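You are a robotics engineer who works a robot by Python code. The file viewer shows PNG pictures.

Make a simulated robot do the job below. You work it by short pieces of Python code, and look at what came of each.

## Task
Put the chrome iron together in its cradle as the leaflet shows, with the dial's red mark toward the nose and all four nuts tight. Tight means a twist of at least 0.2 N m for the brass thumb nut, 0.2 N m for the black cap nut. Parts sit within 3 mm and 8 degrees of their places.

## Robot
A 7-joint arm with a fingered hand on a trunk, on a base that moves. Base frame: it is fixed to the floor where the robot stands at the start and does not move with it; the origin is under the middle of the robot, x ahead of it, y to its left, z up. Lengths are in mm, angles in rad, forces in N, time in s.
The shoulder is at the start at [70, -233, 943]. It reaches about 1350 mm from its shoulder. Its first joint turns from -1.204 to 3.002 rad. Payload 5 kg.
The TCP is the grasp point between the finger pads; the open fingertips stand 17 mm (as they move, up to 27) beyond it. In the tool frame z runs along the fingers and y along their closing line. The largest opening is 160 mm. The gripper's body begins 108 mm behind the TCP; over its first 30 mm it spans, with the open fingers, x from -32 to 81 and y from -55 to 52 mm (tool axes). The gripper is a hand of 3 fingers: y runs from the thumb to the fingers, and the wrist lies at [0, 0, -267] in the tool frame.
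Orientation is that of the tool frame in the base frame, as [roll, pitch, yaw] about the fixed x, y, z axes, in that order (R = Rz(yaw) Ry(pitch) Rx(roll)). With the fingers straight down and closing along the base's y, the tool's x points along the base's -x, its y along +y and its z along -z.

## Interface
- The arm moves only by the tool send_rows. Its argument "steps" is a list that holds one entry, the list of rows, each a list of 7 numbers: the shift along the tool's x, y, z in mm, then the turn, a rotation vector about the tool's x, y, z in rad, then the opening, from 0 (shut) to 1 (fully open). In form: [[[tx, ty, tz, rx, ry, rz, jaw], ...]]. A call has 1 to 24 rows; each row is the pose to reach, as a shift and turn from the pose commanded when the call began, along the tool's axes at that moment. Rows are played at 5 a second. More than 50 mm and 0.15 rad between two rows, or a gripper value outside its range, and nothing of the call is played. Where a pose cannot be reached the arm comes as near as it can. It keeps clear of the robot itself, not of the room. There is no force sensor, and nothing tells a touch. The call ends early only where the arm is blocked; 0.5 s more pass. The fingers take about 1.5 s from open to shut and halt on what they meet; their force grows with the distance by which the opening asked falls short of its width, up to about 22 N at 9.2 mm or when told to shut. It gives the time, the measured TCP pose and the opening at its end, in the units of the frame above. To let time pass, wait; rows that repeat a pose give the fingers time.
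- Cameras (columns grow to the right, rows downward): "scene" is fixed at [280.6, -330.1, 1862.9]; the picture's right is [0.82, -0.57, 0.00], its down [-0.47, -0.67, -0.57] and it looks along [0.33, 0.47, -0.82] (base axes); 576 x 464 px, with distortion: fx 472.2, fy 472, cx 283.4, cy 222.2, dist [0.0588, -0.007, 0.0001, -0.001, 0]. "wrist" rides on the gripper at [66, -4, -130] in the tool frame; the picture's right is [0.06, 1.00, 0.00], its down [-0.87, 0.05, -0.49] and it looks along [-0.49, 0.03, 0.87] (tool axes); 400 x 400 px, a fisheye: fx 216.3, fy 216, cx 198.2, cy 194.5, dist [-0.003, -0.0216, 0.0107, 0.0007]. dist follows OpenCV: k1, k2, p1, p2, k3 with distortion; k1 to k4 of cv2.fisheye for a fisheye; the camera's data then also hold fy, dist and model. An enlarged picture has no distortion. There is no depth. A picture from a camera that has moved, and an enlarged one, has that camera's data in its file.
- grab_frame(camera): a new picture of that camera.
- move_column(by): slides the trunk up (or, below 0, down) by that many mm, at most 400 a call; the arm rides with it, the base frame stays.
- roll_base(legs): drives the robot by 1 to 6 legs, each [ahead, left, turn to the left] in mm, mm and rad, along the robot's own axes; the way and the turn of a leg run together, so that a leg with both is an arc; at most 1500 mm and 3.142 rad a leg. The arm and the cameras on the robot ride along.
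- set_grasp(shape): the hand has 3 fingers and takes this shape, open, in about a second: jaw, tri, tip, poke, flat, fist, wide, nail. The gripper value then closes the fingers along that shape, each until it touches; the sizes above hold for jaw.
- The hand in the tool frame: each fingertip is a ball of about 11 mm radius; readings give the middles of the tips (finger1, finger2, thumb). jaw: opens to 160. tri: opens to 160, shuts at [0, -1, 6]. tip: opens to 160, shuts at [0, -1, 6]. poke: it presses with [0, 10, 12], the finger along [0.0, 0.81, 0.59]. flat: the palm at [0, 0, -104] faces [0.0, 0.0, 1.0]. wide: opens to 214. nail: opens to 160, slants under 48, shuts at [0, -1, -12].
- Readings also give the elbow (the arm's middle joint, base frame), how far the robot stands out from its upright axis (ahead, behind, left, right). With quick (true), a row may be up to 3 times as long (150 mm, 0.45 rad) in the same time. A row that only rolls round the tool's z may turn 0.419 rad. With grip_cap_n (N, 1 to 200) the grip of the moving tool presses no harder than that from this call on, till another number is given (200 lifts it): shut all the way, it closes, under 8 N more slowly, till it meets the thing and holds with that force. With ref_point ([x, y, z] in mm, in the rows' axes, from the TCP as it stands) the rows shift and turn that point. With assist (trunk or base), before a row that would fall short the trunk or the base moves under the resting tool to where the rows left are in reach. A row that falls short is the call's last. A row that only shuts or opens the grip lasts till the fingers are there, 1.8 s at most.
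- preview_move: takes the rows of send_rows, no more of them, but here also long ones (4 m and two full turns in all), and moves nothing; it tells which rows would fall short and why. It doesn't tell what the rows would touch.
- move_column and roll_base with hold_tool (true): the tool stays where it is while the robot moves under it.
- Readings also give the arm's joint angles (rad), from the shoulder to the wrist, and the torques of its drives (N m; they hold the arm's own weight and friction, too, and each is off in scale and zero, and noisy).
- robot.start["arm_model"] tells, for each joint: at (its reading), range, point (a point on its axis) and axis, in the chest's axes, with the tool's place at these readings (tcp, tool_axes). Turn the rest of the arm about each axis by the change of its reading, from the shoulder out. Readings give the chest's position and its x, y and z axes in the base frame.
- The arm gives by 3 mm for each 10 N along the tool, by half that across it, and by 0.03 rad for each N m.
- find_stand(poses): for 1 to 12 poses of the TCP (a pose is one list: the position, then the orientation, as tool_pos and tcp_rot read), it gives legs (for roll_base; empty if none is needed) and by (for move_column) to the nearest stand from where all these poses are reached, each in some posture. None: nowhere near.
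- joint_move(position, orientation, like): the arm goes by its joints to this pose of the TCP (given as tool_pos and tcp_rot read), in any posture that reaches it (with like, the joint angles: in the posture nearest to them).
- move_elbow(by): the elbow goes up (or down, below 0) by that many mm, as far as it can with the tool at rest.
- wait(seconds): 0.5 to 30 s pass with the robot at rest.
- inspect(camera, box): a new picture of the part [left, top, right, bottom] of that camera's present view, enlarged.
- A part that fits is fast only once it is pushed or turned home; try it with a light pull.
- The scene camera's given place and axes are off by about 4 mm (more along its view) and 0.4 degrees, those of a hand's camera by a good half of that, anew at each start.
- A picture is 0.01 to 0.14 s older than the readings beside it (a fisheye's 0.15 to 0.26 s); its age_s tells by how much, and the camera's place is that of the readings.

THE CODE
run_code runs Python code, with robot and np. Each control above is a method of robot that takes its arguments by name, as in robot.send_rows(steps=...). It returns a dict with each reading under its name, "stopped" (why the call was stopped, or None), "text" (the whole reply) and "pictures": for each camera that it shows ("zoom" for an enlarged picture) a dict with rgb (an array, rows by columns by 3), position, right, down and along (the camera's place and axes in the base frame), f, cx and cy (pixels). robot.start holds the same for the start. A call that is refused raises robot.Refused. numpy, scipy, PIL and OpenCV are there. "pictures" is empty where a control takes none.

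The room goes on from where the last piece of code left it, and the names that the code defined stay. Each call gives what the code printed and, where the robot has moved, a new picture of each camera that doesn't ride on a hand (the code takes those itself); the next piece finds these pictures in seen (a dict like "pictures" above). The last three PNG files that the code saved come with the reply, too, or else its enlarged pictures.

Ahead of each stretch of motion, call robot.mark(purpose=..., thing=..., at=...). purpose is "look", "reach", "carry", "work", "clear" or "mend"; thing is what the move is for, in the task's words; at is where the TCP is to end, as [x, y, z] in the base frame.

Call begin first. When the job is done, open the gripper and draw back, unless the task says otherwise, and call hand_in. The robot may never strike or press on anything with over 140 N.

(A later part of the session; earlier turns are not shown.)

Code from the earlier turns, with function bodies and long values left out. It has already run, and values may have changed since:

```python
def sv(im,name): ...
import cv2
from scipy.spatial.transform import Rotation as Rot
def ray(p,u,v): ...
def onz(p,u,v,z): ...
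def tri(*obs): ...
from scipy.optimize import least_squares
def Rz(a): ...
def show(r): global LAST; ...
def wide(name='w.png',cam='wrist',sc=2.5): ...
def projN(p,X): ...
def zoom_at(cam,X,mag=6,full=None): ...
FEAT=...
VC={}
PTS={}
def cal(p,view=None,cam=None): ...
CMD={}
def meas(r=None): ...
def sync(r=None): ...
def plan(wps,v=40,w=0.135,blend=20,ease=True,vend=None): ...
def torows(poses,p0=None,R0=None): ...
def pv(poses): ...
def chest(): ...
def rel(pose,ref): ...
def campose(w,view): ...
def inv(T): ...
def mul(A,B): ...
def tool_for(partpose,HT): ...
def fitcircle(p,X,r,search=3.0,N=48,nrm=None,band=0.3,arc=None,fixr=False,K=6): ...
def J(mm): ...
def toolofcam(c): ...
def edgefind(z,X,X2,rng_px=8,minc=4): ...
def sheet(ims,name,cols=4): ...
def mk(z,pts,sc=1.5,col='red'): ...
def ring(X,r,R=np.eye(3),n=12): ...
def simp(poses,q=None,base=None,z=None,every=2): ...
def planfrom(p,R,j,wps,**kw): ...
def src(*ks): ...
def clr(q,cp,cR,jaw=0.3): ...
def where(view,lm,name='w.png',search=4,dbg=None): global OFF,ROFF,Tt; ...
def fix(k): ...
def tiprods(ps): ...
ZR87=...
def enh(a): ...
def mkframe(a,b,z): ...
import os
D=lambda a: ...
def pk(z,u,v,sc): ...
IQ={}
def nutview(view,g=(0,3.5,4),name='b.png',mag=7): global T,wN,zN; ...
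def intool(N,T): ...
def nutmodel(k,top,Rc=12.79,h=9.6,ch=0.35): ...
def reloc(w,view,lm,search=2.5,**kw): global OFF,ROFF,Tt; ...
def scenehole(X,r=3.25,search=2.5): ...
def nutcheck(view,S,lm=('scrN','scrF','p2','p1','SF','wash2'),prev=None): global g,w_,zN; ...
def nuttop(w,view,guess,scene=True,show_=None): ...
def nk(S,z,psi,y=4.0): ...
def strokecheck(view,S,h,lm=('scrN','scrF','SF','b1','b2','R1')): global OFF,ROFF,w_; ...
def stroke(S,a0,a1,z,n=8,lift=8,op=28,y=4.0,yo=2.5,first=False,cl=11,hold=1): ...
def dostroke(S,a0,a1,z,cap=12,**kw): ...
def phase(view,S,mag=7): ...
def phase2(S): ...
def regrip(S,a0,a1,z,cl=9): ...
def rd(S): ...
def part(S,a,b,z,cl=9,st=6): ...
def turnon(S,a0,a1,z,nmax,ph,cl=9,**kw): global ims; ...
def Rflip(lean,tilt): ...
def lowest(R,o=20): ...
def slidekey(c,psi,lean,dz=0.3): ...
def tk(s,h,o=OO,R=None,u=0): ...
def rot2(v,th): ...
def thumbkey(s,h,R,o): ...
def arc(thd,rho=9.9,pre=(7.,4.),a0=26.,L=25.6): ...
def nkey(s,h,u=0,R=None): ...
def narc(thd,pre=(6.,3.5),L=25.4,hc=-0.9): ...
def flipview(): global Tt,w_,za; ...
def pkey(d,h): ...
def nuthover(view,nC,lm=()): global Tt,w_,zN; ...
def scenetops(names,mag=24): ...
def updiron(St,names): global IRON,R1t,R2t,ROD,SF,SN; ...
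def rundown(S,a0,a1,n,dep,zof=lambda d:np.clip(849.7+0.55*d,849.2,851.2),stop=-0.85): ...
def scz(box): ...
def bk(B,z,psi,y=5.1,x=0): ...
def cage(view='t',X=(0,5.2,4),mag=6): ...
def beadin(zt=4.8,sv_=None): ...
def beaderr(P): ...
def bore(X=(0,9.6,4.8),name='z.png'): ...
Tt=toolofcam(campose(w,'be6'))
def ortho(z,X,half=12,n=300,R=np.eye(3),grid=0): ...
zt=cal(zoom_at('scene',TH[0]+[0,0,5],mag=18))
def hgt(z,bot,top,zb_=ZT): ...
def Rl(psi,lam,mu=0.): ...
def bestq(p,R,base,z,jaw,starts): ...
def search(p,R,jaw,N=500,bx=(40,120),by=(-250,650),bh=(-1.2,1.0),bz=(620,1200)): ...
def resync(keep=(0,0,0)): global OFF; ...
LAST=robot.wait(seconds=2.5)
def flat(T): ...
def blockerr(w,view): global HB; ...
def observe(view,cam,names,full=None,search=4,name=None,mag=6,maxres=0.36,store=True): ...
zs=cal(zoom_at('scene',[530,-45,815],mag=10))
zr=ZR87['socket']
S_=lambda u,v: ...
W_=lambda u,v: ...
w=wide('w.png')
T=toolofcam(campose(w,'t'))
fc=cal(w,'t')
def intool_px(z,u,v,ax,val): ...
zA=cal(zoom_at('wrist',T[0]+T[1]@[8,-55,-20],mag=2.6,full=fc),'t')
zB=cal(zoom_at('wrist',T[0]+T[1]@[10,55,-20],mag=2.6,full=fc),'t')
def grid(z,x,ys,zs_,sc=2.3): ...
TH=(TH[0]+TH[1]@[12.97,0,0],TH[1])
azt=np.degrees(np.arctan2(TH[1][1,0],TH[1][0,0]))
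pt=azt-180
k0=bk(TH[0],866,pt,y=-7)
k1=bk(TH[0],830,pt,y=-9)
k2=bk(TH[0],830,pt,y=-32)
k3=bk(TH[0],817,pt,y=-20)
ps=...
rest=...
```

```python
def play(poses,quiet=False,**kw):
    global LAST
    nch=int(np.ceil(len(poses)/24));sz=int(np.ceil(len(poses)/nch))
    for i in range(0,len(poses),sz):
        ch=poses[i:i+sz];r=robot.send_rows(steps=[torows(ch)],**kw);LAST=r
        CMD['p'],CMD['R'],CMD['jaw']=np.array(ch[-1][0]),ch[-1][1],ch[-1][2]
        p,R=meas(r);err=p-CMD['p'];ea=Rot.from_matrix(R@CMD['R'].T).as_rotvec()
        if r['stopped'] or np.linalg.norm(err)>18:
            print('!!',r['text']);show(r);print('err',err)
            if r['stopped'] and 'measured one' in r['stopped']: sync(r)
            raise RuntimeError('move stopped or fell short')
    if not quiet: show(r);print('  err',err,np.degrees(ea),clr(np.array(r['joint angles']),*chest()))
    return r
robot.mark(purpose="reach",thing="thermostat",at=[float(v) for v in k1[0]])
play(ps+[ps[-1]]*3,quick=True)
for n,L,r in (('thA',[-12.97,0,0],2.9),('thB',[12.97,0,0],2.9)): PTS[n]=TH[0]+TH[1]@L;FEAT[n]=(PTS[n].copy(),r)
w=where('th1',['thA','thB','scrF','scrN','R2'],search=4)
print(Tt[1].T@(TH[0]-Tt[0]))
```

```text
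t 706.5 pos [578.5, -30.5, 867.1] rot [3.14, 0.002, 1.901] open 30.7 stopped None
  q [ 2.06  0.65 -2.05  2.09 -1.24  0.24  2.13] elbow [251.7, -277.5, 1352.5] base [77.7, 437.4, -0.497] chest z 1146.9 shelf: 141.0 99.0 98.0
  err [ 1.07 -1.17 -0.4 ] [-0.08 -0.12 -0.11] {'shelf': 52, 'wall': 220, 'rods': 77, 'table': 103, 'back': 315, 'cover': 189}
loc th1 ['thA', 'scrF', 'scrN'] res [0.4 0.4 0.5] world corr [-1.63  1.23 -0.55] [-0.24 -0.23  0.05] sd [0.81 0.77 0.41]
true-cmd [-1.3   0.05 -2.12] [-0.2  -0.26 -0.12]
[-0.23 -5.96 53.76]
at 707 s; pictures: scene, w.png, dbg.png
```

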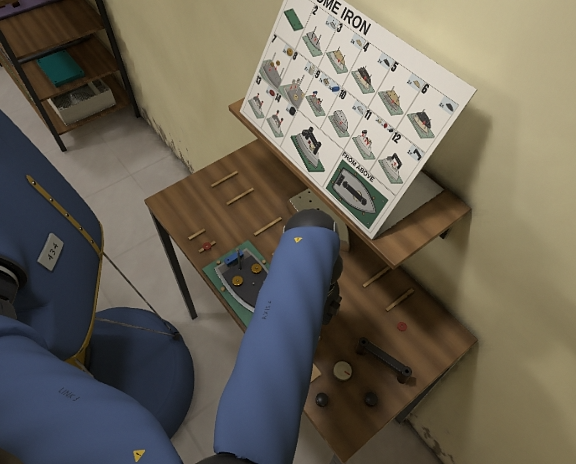

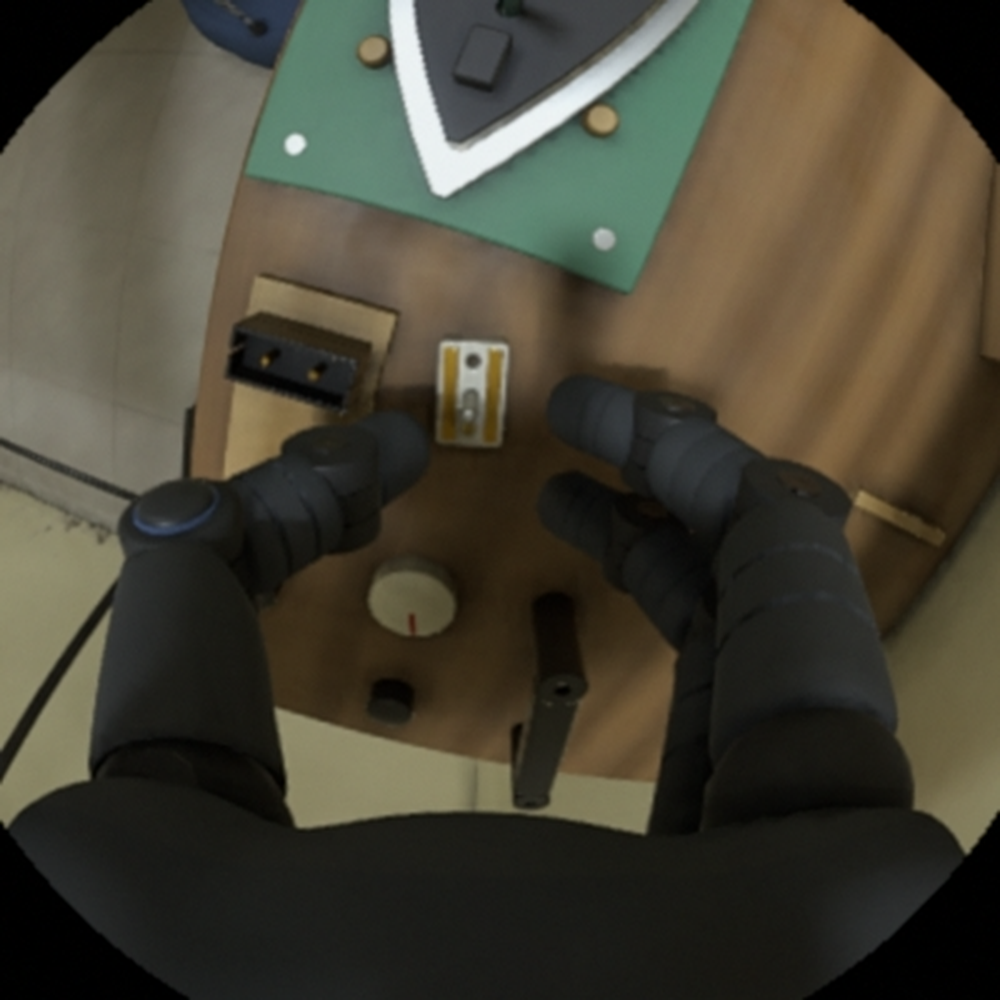

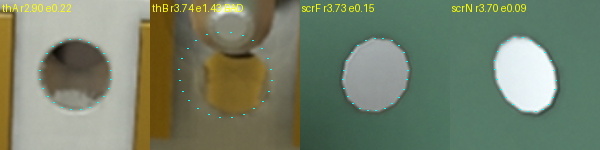

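```python
fc=cal(w,'th1');ZC={}
for n,X,mg in (('foot',[648.5,-120.6,830],3.5),('sock',[509,-38,825],4),('dial',[583,-136,812],6),('cap',[590,-220,812],7),('th',TH[0],5),('foot2',[682,-220,840],5)):
    ZC[n]=cal(zoom_at('wrist',X,mag=mg,full=fc),'th1')
sheet([cv2.resize(enh(z['rgb']),None,fx=1.5,fy=1.5) for z in ZC.values()],'b.png',3)
print('shaft top',tri(pk(zt,425,329,1.6),(ZC['th'],*fitcircle(ZC['th'],TH[0]+[0,0,20.3],1.4,search=2,band=.15)['uv'])))
OFF=np.array([-1.0,0.0,-1.6]);ROFF=np.eye(3)
k1=bk(TH[0],830.3,pt,y=-8.6);k2=bk(TH[0],830.3,pt,y=-32);k3=bk(TH[0],829,pt,y=-21)
play(plan([k1+(J(30),)],v=14)+[k1+(J(30),)],quiet=True)
w=where('th2',['thA','scrF','scrN'],search=3);print(Tt[0],Tt[1].T@(TH[0]-Tt[0]))
```

```text
shaft top (array([570.66, -31.45, 831.81]), [0.02, 0.02])
loc th2 ['thA', 'scrF', 'scrN'] res [0.2 0.3 0.3] world corr [-1.1   0.29  1.24] [-0.25 -0.22  0.13] sd [0.63 0.57 0.28]
true-cmd [-2.95  0.06  1.16] [-0.42 -0.37  0.05]
[576.99 -28.74 833.06] [-0.49 -6.86 21.44]
at 708 s; pictures: scene, b.png, w.png, dbg.png
```

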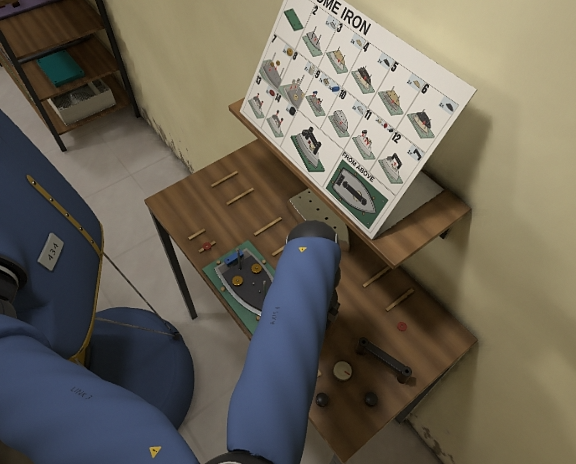

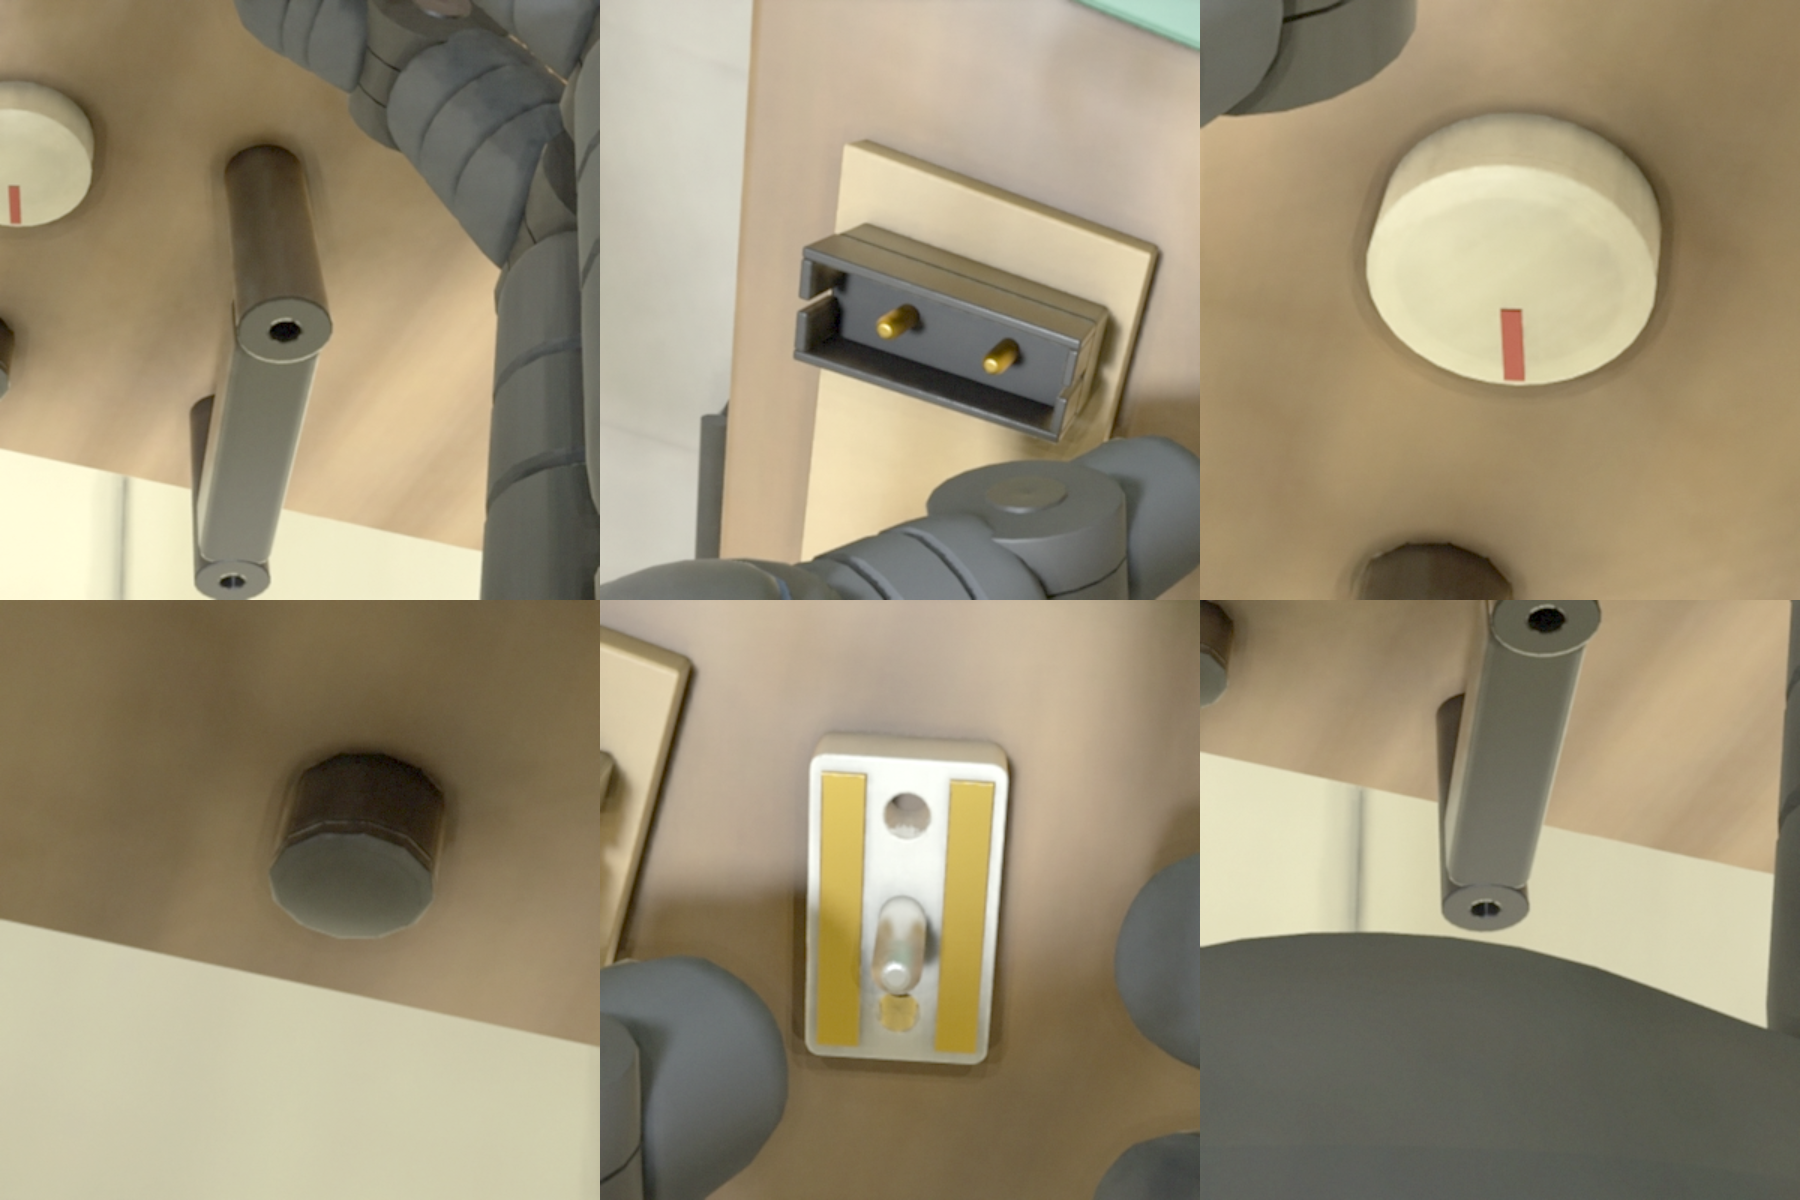

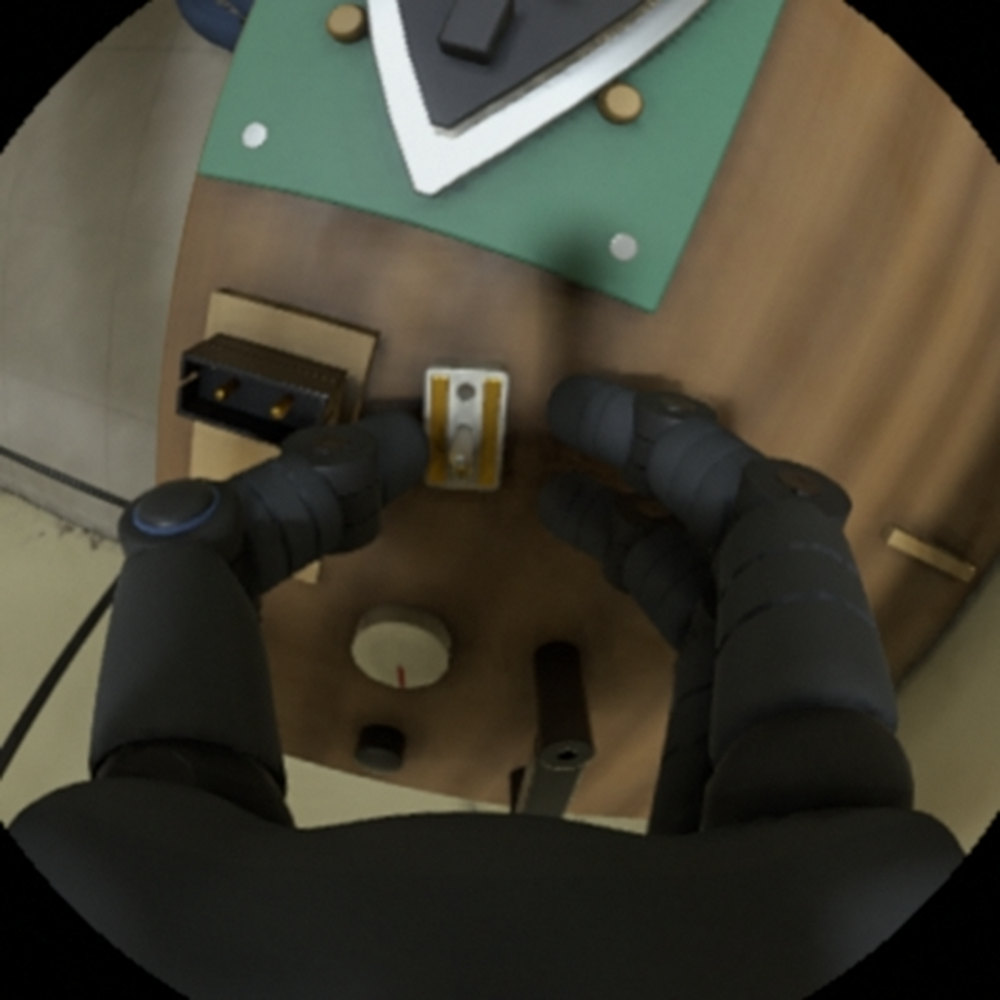

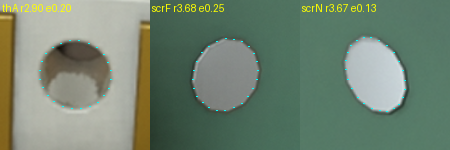

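```python
print(meas()[0],CMD['p'])
OFF=np.array([-2.0,0.0,0.3]);ROFF=np.eye(3)
ka=bk(TH[0],829.8,pt,y=-11);k2=bk(TH[0],829.8,pt,y=-32.5);k3=bk(TH[0],829.5,pt,y=-20)
robot.mark(purpose="work",thing="thermostat",at=[float(v) for v in k2[0]])
play(plan([ka+(J(30),5),k2+(J(30),7)],v=7)+[k2+(J(30),)],quiet=True)
robot.mark(purpose="reach",thing="thermostat",at=[float(v) for v in k3[0]-[0,0,12]])
play(plan([k3+(J(32),)],v=8)+[k3+(J(32),)]*2,quiet=True)
w=where('th3',['scrF','scrN'],search=3)
z=cal(zoom_at('wrist',TH[0]+TH[1]@[0,20,0],mag=4.5,full=cal(w,'th3')),'th3');sv(cv2.resize(enh(z['rgb']),None,fx=2.5,fy=2.5),'z.png');Z3=z
for n,a in (('s1',(822,772)),('s2',(866,773)),('s3',(951,780)),('s4',(994,783)),('s5',(818,1043)),('s6',(858,1046)),('s7',(937,1050)),('s8',(976,1053))):
    print(n,TH[1].T@(onz(*pk(ZC['th'],a[0]-600,a[1]-600,1.5),812.0)-TH[0]))
```

```text
[577.8 -29.9 830.4] [579.94 -28.81 831.9 ]
loc th3 ['scrF', 'scrN'] res [0. 0.] world corr [-1.57  0.07 -0.4 ] [0.   0.04 0.1 ] sd [0.77 0.59 0.53]
true-cmd [-3.18 -0.41 -2.41] [-0.04 -0.1   0.08]
s1 [-17.85 -10.37   0.4 ]
s2 [-18.07  -5.1    0.4 ]
s3 [-17.89   5.13   0.4 ]
s4 [-17.86  10.32   0.4 ]
s5 [ 17.89 -10.27   0.4 ]
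s6 [17.99 -5.    0.4 ]
s7 [17.9   5.41  0.4 ]
s8 [18.01 10.58  0.4 ]
at 710 s; pictures: scene, w.png, dbg.png, z.png
```

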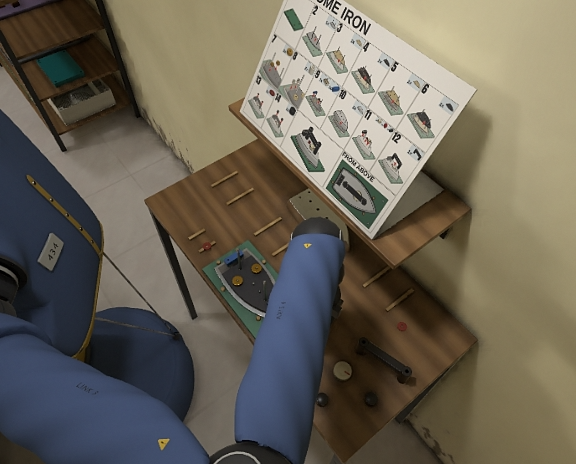

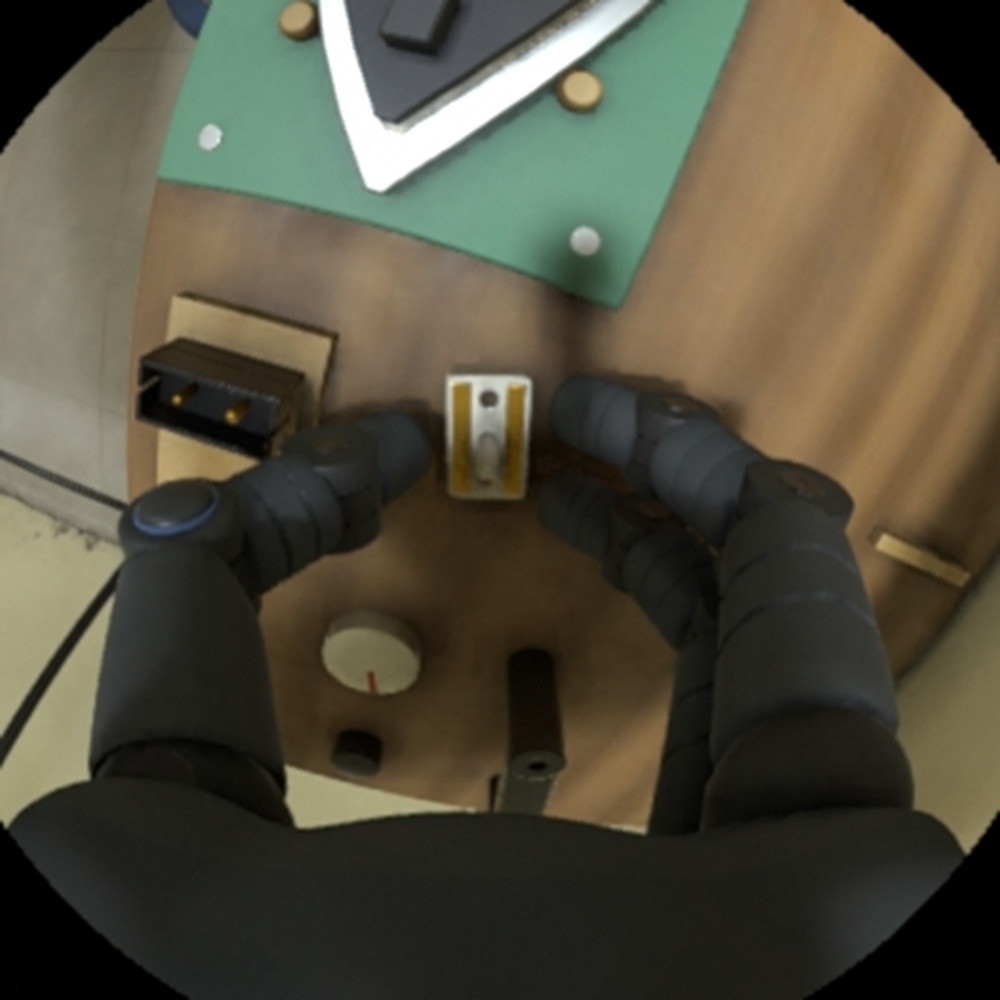

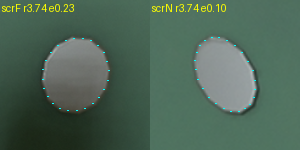

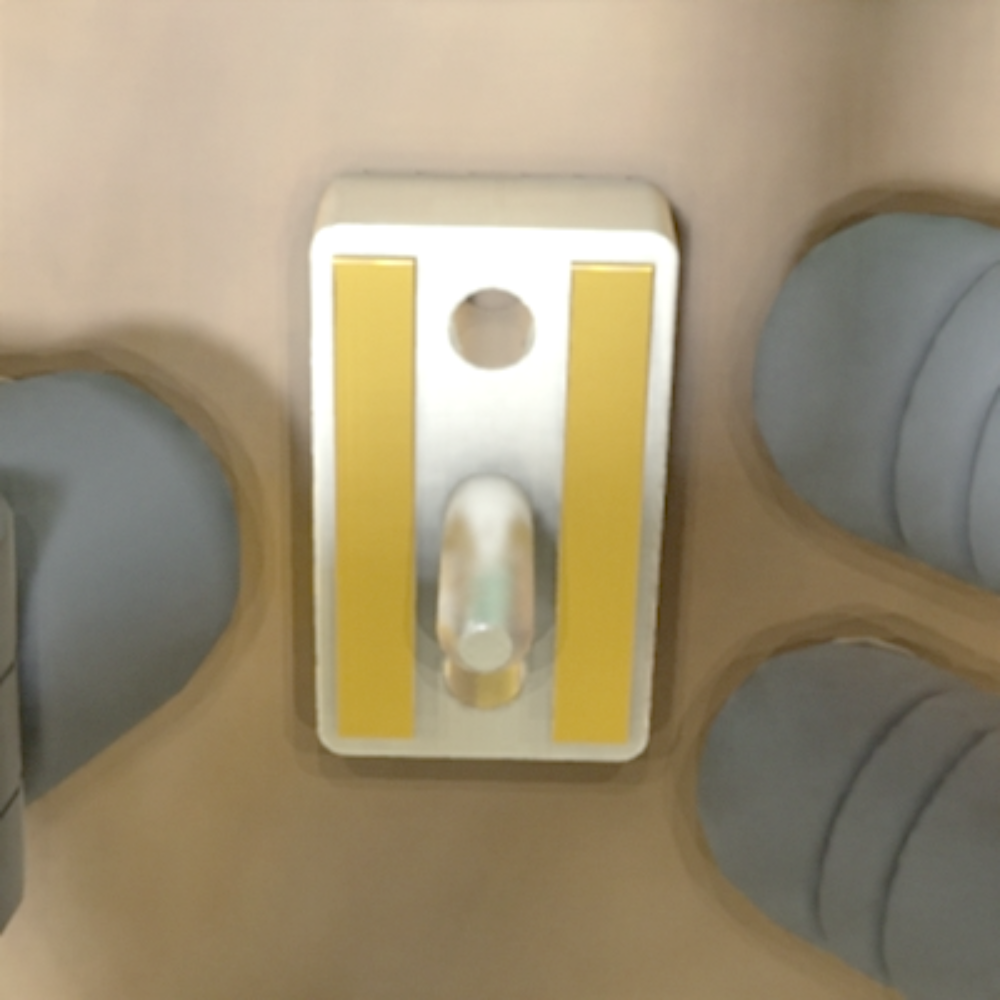

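```python
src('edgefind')
def fitedges(g,views,ED,circ=(),rngs=(2,1,0.6),sp=3,sr=0.05,srz=None,c=np.zeros(3),name=None,sc=2,spz=None):
    o0,R0=g;x=np.zeros(6);pri=np.array([sp,sp,spz or sp,sr,sr,srz or max(sr,.1)])
    def un(x):
        Rn=Rot.from_rotvec(x[3:]).as_matrix()@R0;return o0+R0@c+x[:3]-Rn@c,Rn
    for rg in rngs:
        o,R=un(x);E=[];H=[]
        for z in views:
            for L,T in ED:
                X=o+R@L;d=(X-z['position'])@z['along']
                if d<20: continue
                pm_=z['f']/d;e=edgefind(z,X,X+R@T,min(rg*pm_,30))
                if e is not None: E.append((z,L,e[0],e[1],pm_))
            for L,r in circ:
                X=o+R@np.array(L,float);u,v=projN(z,X)
                if not(5<u<z['rgb'].shape[1]-5 and 5<v<z['rgb'].shape[0]-5): continue
                f=fitcircle(z,X,r,search=rg,nrm=R[:,2],band=.15)
                if f['res']<.6 and abs(f['r']-r)<.3: H.append((z,np.array(L,float),f['uv']))
        def f(x):
            o,R=un(x)
            return np.r_[[((projN(z,o+R@L)-uv)@n)/pm_/0.12 for z,L,uv,n,pm_ in E],np.ravel([(projN(z,o+R@L)-uv)/0.4 for z,L,uv in H]),x/pri]
        s=least_squares(f,x,loss='cauchy',f_scale=1.5,x_scale=[1,1,1,.01,.01,.01]);x=s.x
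    res=s.fun[:len(E)]*.12;sd=np.sqrt(np.diag(np.linalg.inv(s.jac.T@s.jac)))
    print('edges',len(E),'inl',int((abs(res)<.2).sum()),'circ',s.fun[len(E):-6].round(1),'sd',sd[:3],np.degrees(sd[3:]))
    o,R=un(x)
    if name:
        ims=[]
        for z in views:
            zz=dict(z);zz['rgb']=enh(z['rgb']);ims.append(mk(zz,[o+R@L for L,T in ED]+[q for L,r in circ for q in ring(o+R@np.array(L,float),r,R)],sc))
        sheet(ims,name,3)
    return o,R
THE=[(np.array([u,v,.4]),np.array([1.,0,0])) for v in(-10.35,-5.15,5.15,10.35) for u in np.linspace(-16,16,7)]+[(np.array([u,v,.4]),np.array([0,1.,0])) for u in(-17.95,17.95) for v in(-9,-7.7,-6.4,6.4,7.7,9)]
THC=[([-12.97,0,0],2.9),([0,0,20.2],1.65)]
g=fitedges(TH,[ZC['th']],THE,THC,sr=.01);print(rel(g,TH))
c3=onz(*pk(Z3,491,328,2.5),811.6);s3=onz(*pk(Z3,485,649,2.5),831.8);g=mkframe(c3,s3,811.6);g=(np.r_[s3[:2],811.6],g[1])
TH2=fitedges(g,[Z3],THE,THC,sr=.004,spz=.3,name='z.png');print(TH2[0],rel(TH2,TH),mul(inv(Tt),TH2)[0])
```

```text
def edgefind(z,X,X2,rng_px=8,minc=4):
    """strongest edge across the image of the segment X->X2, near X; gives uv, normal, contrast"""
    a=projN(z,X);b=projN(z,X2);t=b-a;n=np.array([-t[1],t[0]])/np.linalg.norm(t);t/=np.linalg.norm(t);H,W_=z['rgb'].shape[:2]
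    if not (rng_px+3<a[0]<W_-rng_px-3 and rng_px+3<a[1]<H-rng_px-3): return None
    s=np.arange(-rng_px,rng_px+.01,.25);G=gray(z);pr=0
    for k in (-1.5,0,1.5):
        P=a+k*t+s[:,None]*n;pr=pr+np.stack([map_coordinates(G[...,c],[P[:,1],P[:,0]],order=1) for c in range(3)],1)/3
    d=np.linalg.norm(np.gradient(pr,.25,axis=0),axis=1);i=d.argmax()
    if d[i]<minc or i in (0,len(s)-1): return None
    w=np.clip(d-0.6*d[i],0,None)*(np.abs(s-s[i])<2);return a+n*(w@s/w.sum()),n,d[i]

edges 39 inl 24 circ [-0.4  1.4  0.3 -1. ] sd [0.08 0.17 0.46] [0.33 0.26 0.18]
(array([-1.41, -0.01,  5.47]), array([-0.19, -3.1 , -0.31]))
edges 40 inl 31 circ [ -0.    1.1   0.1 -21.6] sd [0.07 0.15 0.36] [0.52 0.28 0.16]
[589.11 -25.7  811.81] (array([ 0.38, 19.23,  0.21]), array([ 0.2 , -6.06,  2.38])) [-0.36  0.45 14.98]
at 710 s; pictures: z.png
```

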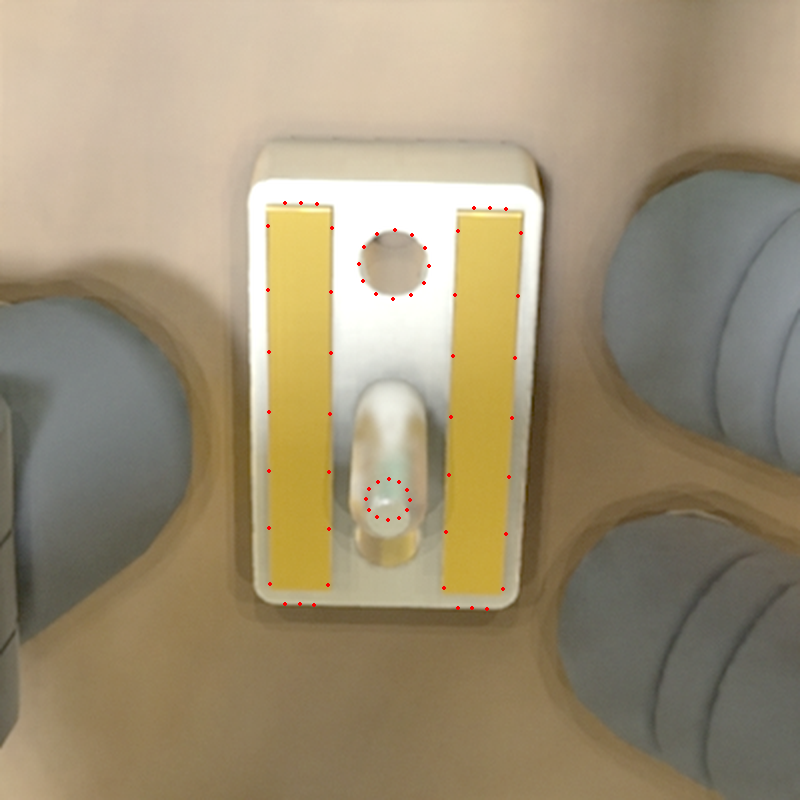

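```python
def rob(r,c=1.5): r=np.asarray(r,float);return np.sign(r)*c*np.sqrt(np.log1p((r/c)**2))
def fitedges(g,views,ED,circ=(),rngs=(2,1,0.6),sp=3,sr=0.05,srz=None,c=np.zeros(3),name=None,sc=2,spz=None):
    o0,R0=g;x=np.zeros(6);pri=np.array([sp,sp,spz or sp,sr,sr,srz or max(sr,.1)])
    def un(x):
        Rn=Rot.from_rotvec(x[3:]).as_matrix()@R0;return o0+R0@c+x[:3]-Rn@c,Rn
    for rg in rngs:
        o,R=un(x);E=[];H=[]
        for z in views:
            for L,T in ED:
                X=o+R@L;d=(X-z['position'])@z['along']
                if d<20: continue
                pm_=z['f']/d;e=edgefind(z,X,X+R@T,min(rg*pm_,30))
                if e is not None: E.append((z,L,e[0],e[1],pm_))
            for L,r in circ:
                X=o+R@np.array(L,float);u,v=projN(z,X)
                if not(5<u<z['rgb'].shape[1]-5 and 5<v<z['rgb'].shape[0]-5): continue
                f=fitcircle(z,X,r,search=rg,nrm=R[:,2],band=.15)
                if f['res']<.6 and abs(f['r']-r)<.3: H.append((z,np.array(L,float),f['uv']))
        def f(x):
            o,R=un(x)
            return np.r_[rob([((projN(z,o+R@L)-uv)@n)/pm_/0.12 for z,L,uv,n,pm_ in E]),rob(np.ravel([(projN(z,o+R@L)-uv)/0.4 for z,L,uv in H]),4),x/pri]
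        s=least_squares(f,x,x_scale=[1,1,1,.01,.01,.01]);x=s.x
    res=s.fun[:len(E)]*.12;sd=np.sqrt(np.diag(np.linalg.inv(s.jac.T@s.jac)))
    print('edges',len(E),'inl',int((abs(res)<.15).sum()),'circ',s.fun[len(E):-6].round(1),'sd',sd[:3],np.degrees(sd[3:]))
    o,R=un(x)
    if name:
        ims=[]
        for z in views:
            zz=dict(z);zz['rgb']=enh(z['rgb']);ims.append(mk(zz,[o+R@L for L,T in ED]+[q for L,r in circ for q in ring(o+R@np.array(L,float),r,R)],sc))
        sheet(ims,name,3)
    return o,R
THE=[(np.array([u,v,.4]),np.array([1.,0,0])) for v in(-10.35,-5.15,5.15,10.35) for u in np.linspace(-16,16,7)]+[(np.array([19.8,v,-.2]),np.array([0,1.,0])) for v in(-8,-6,6,8)]
g0=fitedges(TH,[ZC['th']],THE,THC,sr=.02,rngs=(1,.6));print(rel(g0,TH))
TH2=fitedges(g,[Z3],THE,THC,sr=.004,spz=.5,rngs=(1,.6),name='z.png');print(TH2[0],rel(TH2,TH),mul(inv(Tt),TH2)[0])
```

```text
edges 32 inl 21 circ [-0.1 -0.9  0.   0.5] sd [0.06 0.18 0.44] [0.2  0.2  0.15]
(array([-0.42,  0.  ,  1.01]), array([ 0.11, -0.44, -0.04]))
edges 32 inl 22 circ [ 0.  -0.7 -0.   1. ] sd [0.06 0.14 0.28] [0.14 0.14 0.15]
[588.92 -25.21 811.76] (array([-0.15, 19.2 ,  0.16]), array([ 0.  , -0.25,  2.38])) [ 0.16  0.43 15.03]
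at 710 s; pictures: z.png
```

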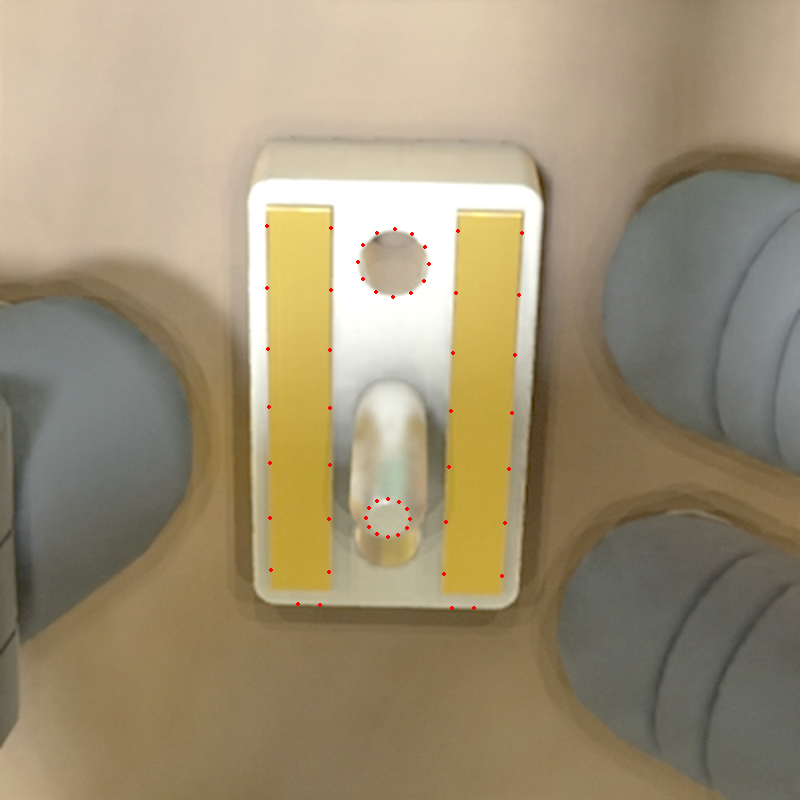

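```python
R_=Rz(np.radians(2.4))@CMD['R'];p0=CMD['p']+CMD['R']@[0.16,0.43,0];pz=p0-[0,0,9.0]
play([(p0-[0,0,4],R_,J(32)),(pz,R_,J(31)),(pz,R_,J(29)),(pz,R_,J(24)),(pz,R_,J(19.5)),(pz,R_,J(19.5))],quiet=True,grip_cap_n=200);print(meas()[0],LAST['opening'],LAST['fingertips'])
play([(pz-[0,0,d],R_,J(19.5)) for d in (3,5.5,5.5)],quiet=True);print(meas()[0],LAST['opening'],LAST['fingertips'])
robot.mark(purpose="carry",thing="thermostat",at=[530.,131.,850.])
play([(pz+[0,0,d],R_,J(19.5)) for d in (-1,4,8,8,8)],quiet=True);print(meas()[0],LAST['opening'],LAST['fingertips'])
def thin(H,view='t',name='z.png',sr=.05):
    w=wide('w.png');os.remove('w.png')
    if view=='t': VC['t']=np.zeros(6)
    T=toolofcam(campose(w,view));g=mul(T,H);z=cal(zoom_at('wrist',g[0],mag=4.5,full=cal(w,view)),view)
    P=fitedges(g,[z],THE,THC,sr=sr,sp=2,rngs=(1.5,.8,.5),name=name);H2=mul(inv(T),P);print('in hand',H2[0],'tilt',np.degrees(H2[1][:2,2]),'yaw',np.degrees(np.arctan2(H2[1][1,0],-H2[1][0,0])));return H2
HT0=(np.array([0,0,5.0]),np.diag([-1.,1,-1]))
HTh=thin(HT0)
```

```text
[590.5 -24.7 819.4] 22.7 [[15.3, 21.4, 5.6], [-15.6, 20.2, 5.0], [-0.8, -21.3, 4.6]]
[590.4 -24.9 817.1] 23.4 [[14.3, 21.1, 5.5], [-15.6, 20.2, 5.0], [-0.8, -21.3, 4.6]]
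[590.3 -26.3 828.1] 22.6 [[14.4, 21.0, 6.0], [-15.6, 20.2, 5.0], [-0.8, -21.3, 4.6]]
edges 32 inl 20 circ [ 0.2  0.1  0.  -0.1] sd [0.08 0.16 0.31] [0.17 0.18 0.15]
in hand [-1.43  0.24  6.86] tilt [0.68 0.55] yaw -0.8581271255416996
at 714 s; pictures: scene, z.png
```

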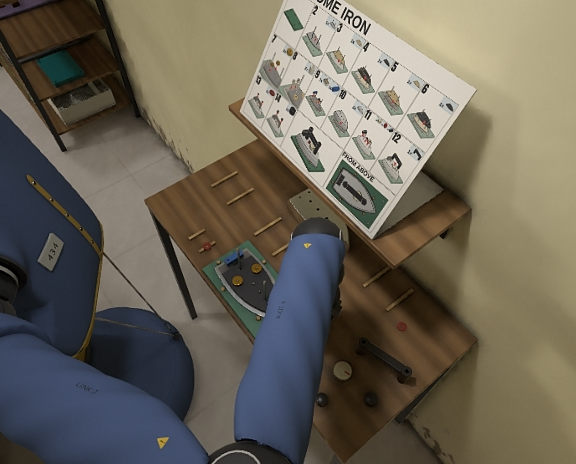

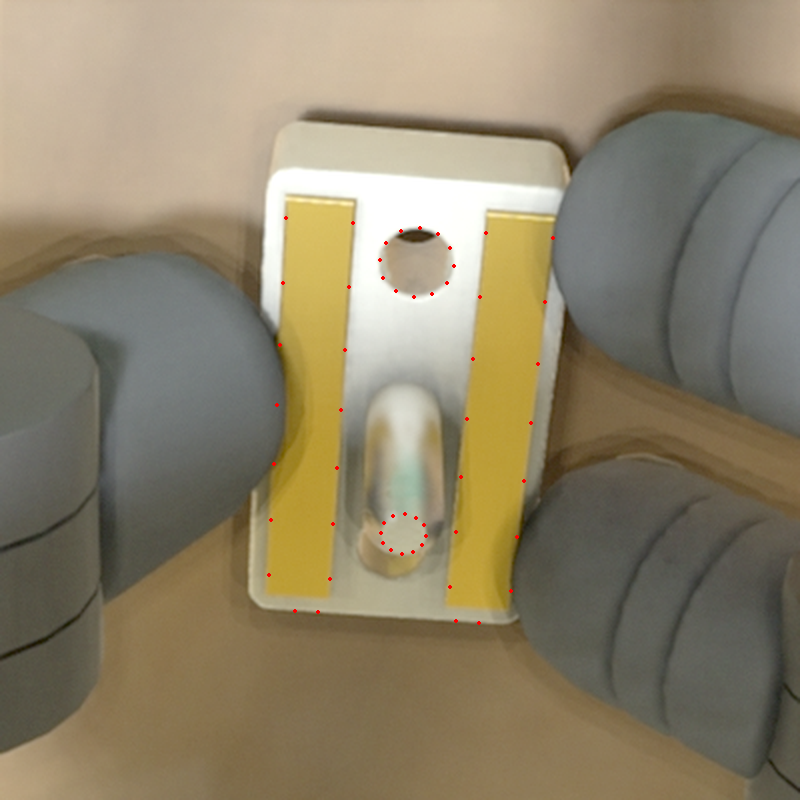

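```python
LAST=robot.wait(seconds=2.0);H2=thin(HTh)
```

```text
edges 31 inl 22 circ [ 0.1  0.2 -0.  -0.1] sd [0.08 0.16 0.31] [0.17 0.18 0.14]
in hand [-1.39  0.23  6.78] tilt [0.59 0.57] yaw -0.8608650103847536
at 716 s; pictures: scene, z.png
```

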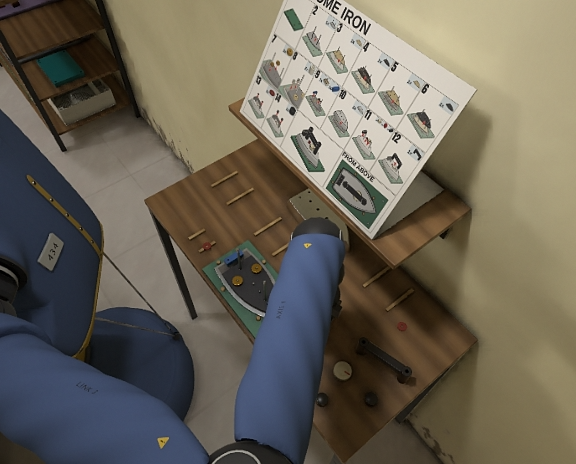

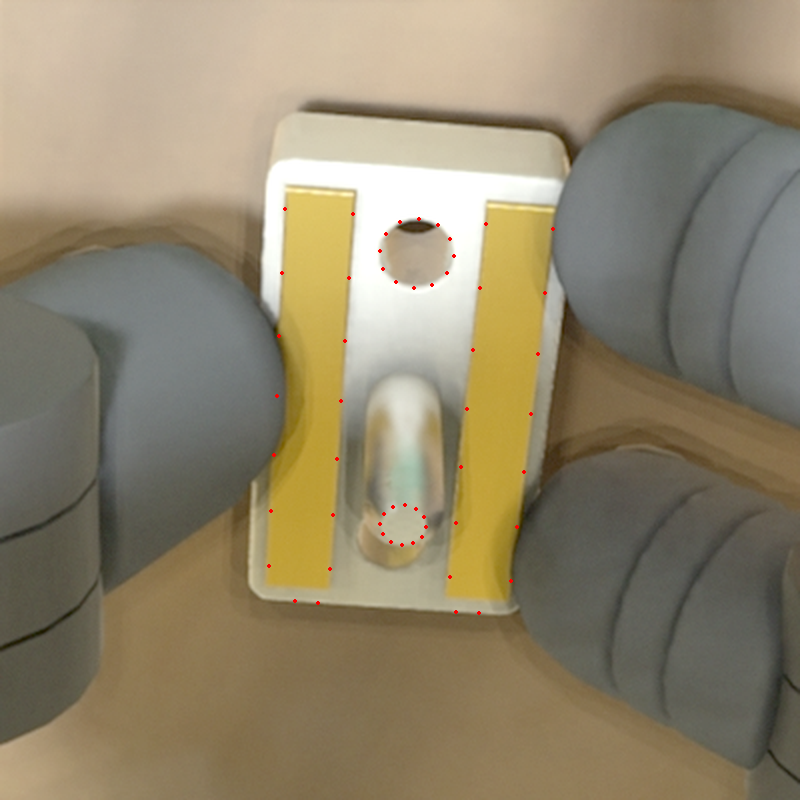

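```python
HTh=H2
TT=mkframe(IQ['p1'],IQ['p2'],852.8);TT=(np.r_[(IQ['p1']+IQ['p2'])[:2]/2,852.8],TT[1])
OFF=np.array([-2.0,-0.3,-1.5]);ROFF=np.eye(3)
kh=fix(flat(tool_for((TT[0]+[0,0,12],TT[1]),HTh)));print(kh[0],np.degrees(np.arctan2(kh[1][1,0],kh[1][0,0])))
p0=CMD['p']
ps=plan([(p0+[0,2,40],None,None,26),(np.r_[570,40,950],D(-258),None),(np.r_[536,120,956],kh[1],None),(kh[0]+[0,3,62],kh[1],None,28),kh+(None,22)],v=36)
print(len(ps),tiprods(ps));simp(ps,every=0)
play(ps+[ps[-1]]*3)
w=where('th4',['R1','R2','SN','SF','wash2','scrF','scrN'],search=3.5)
H2=thin(HTh,sr=.03);P=mul(Tt,H2);print(rel(P,TT))
```

```text
[531.43 132.53 873.09] 93.0821220687006
12 15
worst {'shelf': 35, 'wall': 211, 'rods': 44, 'table': 79, 'back': 320, 'cover': 171, 'm': 18}
t 719.4 pos [527.6, 129.6, 873.9] rot [-3.141, -0.002, 1.626] open 20.7 stopped None
  q [ 2.08  0.47 -1.96  2.31 -1.16  0.24  2.82] elbow [329.4, -218.1, 1393.9] base [77.7, 437.4, -0.497] chest z 1149.2 shelf: 184.0 140.0 140.0
  err [-3.83 -2.93  0.81] [0.11 0.04 0.08] {'shelf': 93, 'wall': 263, 'rods': 46, 'table': 112, 'back': 340, 'cover': 184}
loc th4 ['R1', 'SN', 'SF', 'scrF', 'scrN'] res [0.7 1.7 0.9 0.3 1.9] world corr [ 0.1  -0.21 -0.97] [0.31 0.14 0.07] sd [0.11 0.24 0.2 ]
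true-cmd [-4.7  -1.52 -0.58] [0.44 0.11 0.11]
edges 2 inl 2 circ [] sd [0.19 2.   2.  ] [1.72 1.72 0.61]
in hand [-1.39  0.43  6.77] tilt [0.57 0.58] yaw -2.498072722291544
(array([ 1.13, -2.62, 12.94]), array([-0.66, -0.14, -1.53]))
at 719 s; pictures: scene, dbg.png, z.png
```

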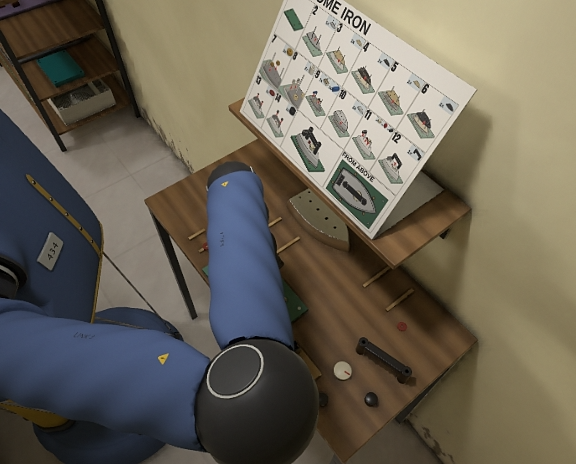

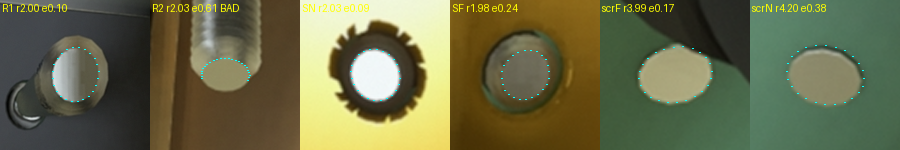

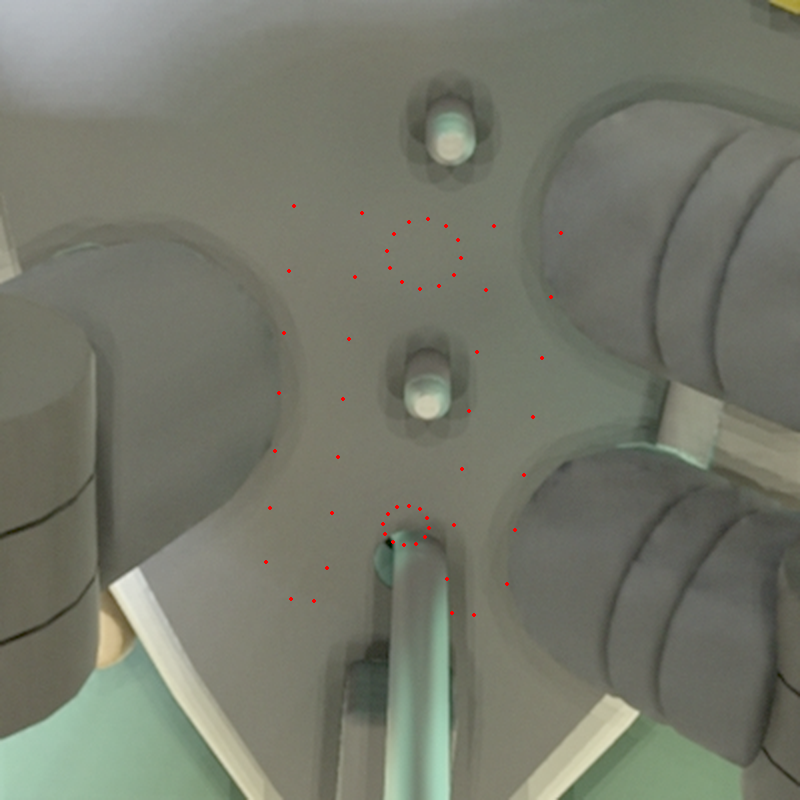

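```python
w=wide('w.png');z=zoom_at('scene',[600,20,810],mag=3.5);sv(cv2.resize(enh(z['rgb']),None,fx=2,fy=2),'s.png')
```

```text
at 719 s; pictures: w.png, s.png
```

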